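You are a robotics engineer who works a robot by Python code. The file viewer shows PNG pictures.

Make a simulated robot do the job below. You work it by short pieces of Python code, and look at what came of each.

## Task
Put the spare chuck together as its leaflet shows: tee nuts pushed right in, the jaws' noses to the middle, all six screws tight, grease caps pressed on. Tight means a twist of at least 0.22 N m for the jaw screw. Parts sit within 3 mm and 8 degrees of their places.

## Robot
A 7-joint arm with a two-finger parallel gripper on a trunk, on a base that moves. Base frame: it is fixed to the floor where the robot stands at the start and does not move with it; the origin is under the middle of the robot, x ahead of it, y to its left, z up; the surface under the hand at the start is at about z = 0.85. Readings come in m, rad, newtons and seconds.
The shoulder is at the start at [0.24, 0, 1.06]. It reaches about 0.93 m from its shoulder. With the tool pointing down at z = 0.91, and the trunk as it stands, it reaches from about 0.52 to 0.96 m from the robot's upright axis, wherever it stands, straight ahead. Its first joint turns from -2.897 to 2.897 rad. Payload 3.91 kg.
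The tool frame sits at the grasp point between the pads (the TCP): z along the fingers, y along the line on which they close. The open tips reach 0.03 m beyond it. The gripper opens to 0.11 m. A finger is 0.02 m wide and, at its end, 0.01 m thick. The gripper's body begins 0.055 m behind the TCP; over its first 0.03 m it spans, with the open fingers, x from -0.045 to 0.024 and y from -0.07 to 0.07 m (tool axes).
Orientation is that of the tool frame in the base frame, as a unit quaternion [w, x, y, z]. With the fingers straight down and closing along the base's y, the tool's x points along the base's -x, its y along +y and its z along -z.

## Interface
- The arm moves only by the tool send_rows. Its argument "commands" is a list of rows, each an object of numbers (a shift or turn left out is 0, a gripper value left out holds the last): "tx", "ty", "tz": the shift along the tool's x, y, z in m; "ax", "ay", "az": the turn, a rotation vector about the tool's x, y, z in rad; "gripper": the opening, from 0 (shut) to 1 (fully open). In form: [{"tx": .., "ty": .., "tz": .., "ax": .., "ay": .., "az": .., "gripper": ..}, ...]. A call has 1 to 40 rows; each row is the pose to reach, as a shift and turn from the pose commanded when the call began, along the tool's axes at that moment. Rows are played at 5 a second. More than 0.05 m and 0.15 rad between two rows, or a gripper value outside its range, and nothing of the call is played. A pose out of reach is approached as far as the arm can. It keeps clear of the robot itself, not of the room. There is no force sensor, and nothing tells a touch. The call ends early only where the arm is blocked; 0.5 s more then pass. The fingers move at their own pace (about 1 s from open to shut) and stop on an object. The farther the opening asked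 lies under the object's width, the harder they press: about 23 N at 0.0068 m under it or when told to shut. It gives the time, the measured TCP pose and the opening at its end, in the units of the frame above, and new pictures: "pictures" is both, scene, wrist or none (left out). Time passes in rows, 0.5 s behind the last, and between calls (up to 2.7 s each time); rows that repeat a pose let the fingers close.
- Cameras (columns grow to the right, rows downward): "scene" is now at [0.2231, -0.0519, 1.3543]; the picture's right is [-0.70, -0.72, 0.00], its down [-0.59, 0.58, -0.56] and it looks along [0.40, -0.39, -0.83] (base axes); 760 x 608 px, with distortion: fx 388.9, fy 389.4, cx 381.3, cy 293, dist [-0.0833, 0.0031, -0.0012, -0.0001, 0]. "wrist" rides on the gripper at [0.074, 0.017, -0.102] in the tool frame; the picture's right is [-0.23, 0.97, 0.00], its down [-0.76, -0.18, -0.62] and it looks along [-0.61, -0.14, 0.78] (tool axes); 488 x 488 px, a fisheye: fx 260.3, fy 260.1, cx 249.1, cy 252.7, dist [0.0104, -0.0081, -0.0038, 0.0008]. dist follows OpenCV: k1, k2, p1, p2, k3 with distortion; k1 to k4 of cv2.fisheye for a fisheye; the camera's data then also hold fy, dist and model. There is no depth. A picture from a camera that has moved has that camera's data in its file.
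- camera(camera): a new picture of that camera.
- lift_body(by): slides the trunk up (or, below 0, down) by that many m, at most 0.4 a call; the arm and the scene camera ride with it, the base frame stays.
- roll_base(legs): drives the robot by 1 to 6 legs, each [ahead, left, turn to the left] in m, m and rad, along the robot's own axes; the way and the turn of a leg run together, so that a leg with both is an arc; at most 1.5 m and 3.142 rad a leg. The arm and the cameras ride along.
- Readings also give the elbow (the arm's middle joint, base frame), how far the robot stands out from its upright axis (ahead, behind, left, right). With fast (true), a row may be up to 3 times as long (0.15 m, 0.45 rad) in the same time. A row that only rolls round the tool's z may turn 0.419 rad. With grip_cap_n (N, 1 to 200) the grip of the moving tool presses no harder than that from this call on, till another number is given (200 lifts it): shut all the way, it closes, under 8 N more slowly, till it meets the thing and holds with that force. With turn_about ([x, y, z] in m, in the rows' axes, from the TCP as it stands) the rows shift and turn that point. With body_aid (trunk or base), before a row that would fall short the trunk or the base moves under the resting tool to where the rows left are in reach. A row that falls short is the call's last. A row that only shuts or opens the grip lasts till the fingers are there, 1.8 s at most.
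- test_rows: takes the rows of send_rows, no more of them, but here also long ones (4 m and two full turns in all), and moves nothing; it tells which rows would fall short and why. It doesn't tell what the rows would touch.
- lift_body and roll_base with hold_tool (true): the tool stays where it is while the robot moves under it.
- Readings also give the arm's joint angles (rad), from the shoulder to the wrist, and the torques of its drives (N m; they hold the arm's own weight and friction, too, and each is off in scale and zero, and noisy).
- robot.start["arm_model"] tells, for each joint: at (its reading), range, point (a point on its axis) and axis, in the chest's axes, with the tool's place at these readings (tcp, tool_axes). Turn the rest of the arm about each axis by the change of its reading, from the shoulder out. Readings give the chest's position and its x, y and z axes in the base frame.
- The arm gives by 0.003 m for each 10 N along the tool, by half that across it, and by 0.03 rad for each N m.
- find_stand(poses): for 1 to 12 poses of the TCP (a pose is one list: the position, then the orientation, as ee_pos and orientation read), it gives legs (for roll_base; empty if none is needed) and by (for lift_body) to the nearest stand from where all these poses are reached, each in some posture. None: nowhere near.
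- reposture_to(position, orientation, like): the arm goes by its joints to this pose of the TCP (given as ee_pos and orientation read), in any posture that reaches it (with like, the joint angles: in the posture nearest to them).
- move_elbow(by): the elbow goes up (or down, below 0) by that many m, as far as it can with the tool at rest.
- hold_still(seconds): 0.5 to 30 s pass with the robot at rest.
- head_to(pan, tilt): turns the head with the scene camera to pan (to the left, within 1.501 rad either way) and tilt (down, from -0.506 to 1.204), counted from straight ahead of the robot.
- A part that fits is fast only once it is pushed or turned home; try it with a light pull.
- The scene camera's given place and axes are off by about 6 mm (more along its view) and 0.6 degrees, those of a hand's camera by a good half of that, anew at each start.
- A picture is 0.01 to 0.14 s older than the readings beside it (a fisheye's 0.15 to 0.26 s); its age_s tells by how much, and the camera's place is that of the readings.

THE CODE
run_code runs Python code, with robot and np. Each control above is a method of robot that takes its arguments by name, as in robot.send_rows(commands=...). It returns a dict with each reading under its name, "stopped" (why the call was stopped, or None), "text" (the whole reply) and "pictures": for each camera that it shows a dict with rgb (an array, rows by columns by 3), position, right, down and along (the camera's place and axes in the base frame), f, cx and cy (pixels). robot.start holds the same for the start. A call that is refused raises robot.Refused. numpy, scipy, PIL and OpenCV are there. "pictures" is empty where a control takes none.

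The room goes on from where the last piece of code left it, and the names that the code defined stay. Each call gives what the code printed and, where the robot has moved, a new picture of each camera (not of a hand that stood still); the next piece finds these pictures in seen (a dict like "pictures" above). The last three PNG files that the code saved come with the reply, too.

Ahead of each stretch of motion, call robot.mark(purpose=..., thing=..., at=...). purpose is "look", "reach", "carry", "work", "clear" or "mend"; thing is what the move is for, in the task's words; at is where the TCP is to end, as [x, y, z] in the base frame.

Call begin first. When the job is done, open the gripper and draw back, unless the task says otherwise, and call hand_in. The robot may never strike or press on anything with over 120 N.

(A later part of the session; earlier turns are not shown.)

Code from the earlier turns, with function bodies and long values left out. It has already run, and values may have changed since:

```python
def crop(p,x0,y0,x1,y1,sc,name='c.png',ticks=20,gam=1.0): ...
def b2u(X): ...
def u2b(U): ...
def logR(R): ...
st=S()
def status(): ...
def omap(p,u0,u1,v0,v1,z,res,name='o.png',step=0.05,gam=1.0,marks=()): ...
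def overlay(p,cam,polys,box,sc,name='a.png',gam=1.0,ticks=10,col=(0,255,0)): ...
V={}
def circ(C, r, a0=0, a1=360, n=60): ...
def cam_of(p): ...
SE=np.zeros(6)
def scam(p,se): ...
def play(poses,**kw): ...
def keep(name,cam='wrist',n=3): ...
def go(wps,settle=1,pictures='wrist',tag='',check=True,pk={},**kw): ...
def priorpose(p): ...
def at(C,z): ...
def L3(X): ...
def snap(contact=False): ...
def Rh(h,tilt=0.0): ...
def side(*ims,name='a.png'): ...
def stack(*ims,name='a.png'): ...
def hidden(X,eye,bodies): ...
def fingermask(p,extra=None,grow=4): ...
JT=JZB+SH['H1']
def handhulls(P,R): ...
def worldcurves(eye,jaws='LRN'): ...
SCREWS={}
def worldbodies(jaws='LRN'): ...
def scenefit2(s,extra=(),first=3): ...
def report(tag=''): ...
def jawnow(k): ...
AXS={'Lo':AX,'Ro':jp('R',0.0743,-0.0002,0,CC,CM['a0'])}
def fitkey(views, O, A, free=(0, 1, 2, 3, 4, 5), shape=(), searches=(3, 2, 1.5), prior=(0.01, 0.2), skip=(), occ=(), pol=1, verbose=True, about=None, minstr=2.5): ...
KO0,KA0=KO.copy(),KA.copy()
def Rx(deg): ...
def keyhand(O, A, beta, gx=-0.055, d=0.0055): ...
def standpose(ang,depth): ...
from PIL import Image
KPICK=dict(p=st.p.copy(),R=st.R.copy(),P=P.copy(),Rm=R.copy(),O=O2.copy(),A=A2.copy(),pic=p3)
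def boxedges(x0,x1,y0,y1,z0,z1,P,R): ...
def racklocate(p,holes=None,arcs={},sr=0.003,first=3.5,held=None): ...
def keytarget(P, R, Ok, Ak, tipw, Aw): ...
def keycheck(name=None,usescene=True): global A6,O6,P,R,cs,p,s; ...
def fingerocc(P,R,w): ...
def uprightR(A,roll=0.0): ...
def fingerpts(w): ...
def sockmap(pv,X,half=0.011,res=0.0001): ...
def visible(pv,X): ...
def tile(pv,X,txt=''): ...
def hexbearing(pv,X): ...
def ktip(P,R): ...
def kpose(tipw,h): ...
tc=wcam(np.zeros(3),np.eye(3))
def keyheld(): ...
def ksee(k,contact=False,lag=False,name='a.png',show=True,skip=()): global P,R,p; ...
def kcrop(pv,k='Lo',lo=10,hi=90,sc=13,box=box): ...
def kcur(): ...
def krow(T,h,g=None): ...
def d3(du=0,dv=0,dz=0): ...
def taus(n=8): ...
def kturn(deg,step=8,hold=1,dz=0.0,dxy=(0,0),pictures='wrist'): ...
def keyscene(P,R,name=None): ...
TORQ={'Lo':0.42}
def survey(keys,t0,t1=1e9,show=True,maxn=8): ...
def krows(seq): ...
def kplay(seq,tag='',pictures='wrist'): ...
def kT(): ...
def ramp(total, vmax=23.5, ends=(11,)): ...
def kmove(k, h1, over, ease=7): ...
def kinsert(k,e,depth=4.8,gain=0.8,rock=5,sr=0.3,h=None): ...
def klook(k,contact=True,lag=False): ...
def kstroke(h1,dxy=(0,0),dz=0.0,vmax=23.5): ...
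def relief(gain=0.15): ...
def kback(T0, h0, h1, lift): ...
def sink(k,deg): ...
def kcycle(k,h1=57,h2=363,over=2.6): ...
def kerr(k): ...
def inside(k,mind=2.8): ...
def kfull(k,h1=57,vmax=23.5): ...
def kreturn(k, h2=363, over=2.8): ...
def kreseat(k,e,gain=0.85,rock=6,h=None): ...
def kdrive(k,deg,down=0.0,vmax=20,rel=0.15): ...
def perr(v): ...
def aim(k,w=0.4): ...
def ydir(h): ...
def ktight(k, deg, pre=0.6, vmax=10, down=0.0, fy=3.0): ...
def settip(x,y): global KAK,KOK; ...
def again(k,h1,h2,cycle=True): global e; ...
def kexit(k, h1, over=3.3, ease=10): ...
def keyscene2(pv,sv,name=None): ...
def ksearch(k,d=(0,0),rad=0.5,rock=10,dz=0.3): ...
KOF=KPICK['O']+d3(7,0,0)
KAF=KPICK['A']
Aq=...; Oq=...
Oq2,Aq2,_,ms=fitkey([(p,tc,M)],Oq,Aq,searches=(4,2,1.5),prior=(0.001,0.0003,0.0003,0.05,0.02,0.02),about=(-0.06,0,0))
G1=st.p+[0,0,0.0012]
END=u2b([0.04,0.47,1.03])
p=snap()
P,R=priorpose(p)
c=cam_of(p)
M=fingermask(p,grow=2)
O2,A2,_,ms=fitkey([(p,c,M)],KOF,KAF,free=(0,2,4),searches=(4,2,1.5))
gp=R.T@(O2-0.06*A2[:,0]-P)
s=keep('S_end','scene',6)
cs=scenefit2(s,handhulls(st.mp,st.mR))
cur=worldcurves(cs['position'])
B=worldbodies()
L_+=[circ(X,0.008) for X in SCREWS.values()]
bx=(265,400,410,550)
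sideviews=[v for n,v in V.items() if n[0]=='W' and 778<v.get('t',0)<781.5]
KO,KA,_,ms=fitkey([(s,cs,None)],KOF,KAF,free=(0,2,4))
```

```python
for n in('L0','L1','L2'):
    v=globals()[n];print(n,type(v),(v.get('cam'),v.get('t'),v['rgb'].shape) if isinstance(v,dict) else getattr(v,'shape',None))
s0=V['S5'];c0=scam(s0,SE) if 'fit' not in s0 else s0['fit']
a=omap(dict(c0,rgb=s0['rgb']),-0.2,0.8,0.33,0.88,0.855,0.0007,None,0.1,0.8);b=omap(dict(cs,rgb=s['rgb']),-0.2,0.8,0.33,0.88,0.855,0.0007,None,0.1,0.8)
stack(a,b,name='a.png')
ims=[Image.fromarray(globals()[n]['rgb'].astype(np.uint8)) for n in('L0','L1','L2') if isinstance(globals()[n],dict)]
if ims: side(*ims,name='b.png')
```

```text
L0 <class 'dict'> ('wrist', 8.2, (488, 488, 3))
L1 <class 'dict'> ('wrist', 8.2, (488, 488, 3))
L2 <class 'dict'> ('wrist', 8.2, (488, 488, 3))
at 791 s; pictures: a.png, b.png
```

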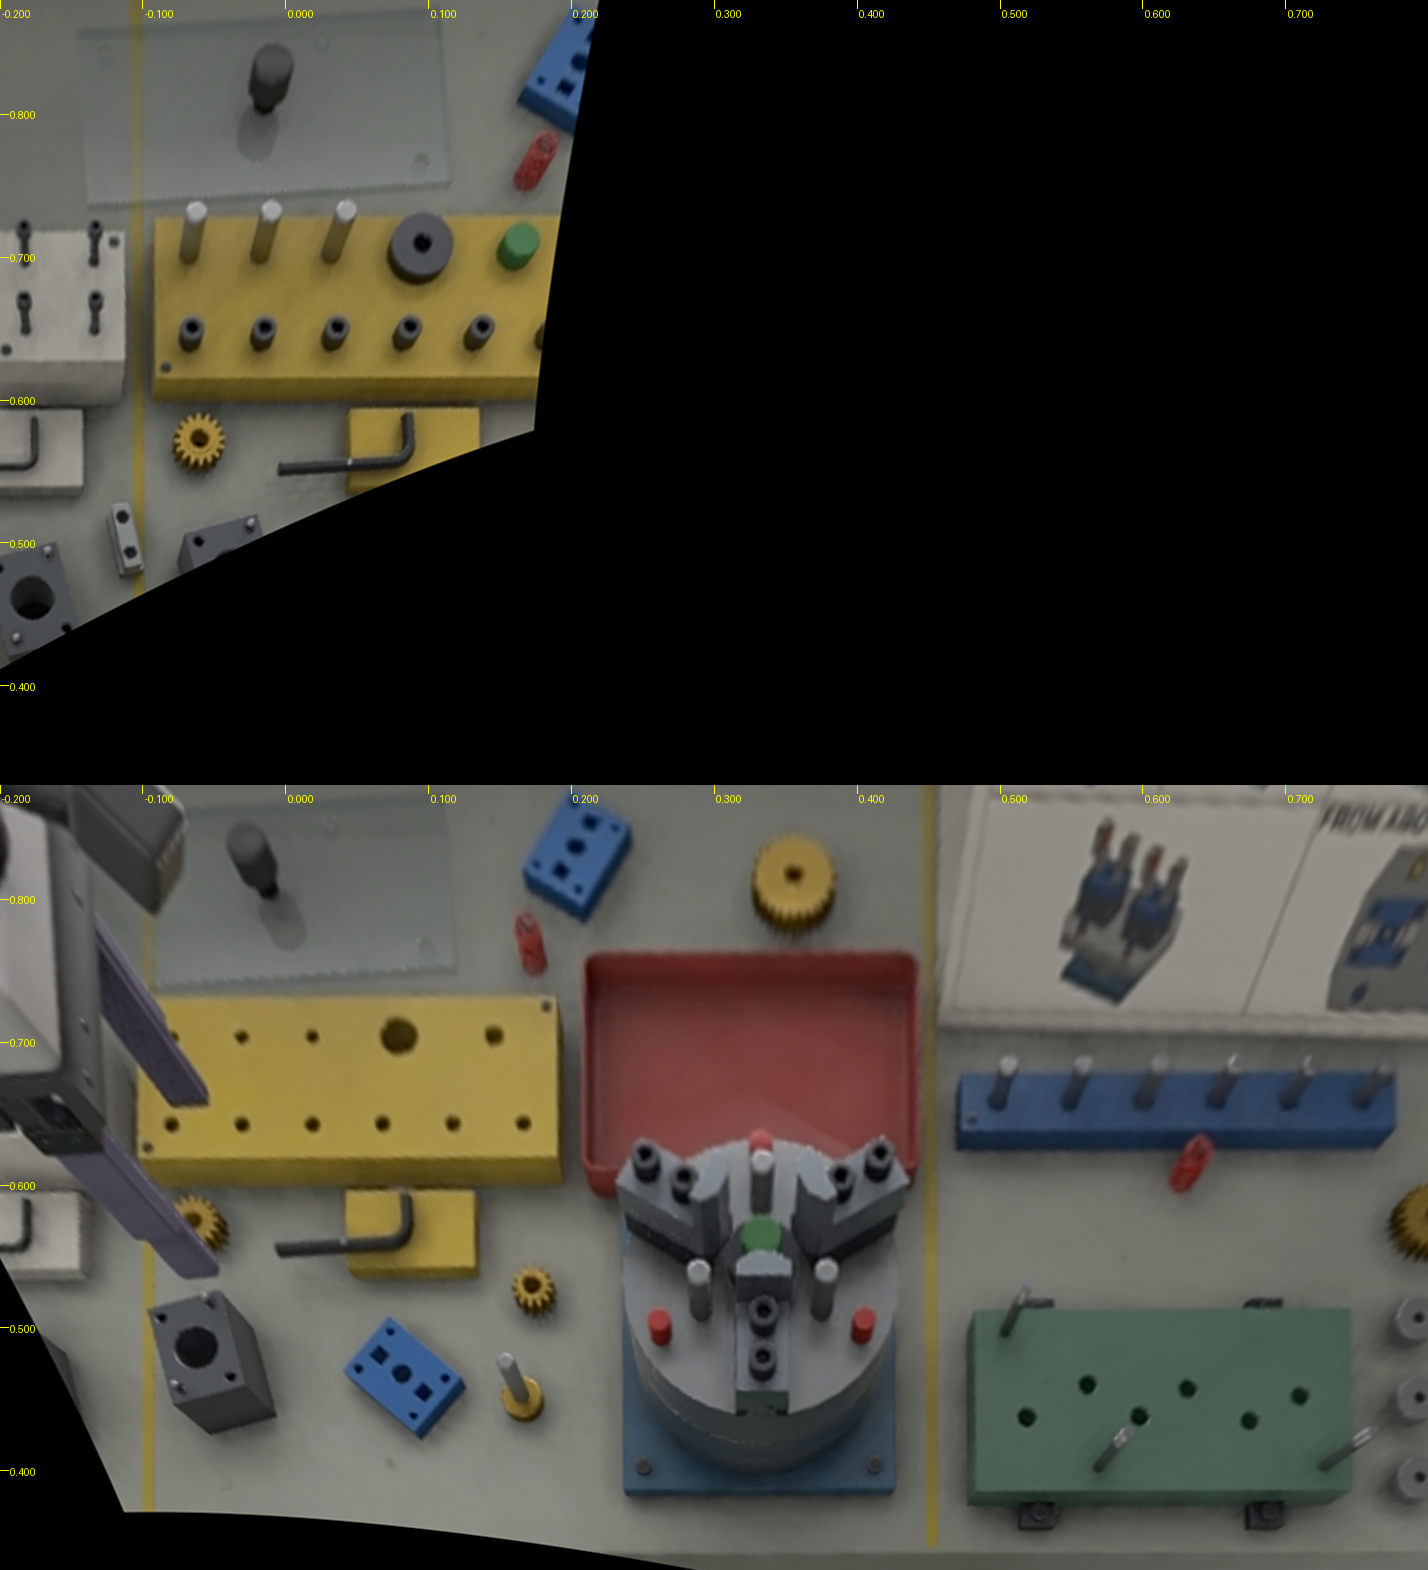

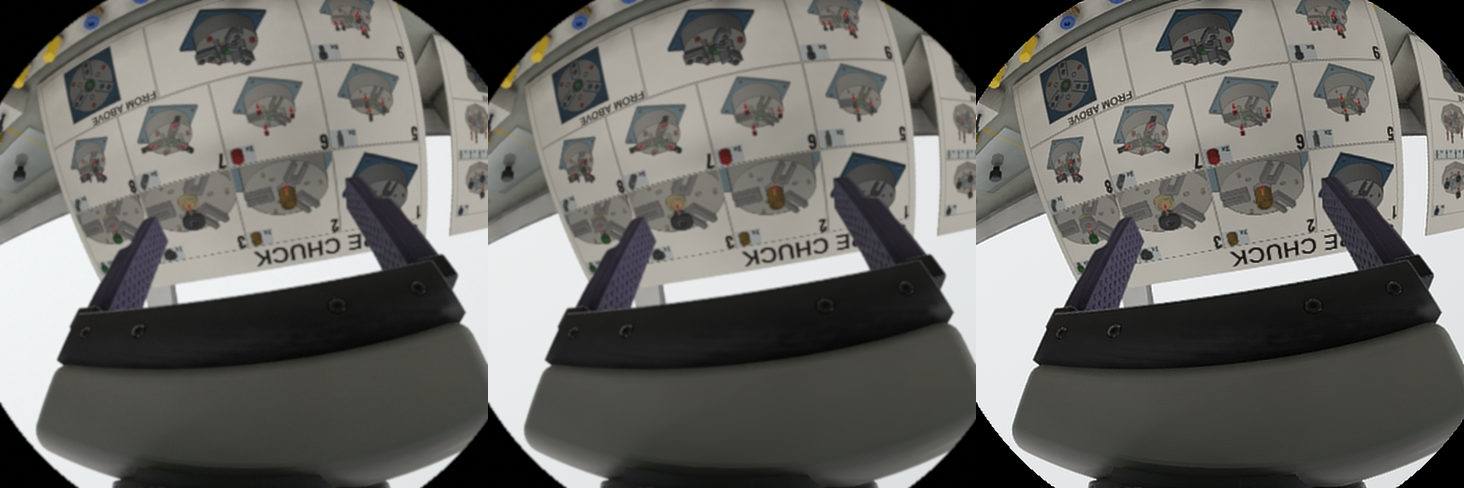

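Request:
hand_in()

```text
Handed in.
```

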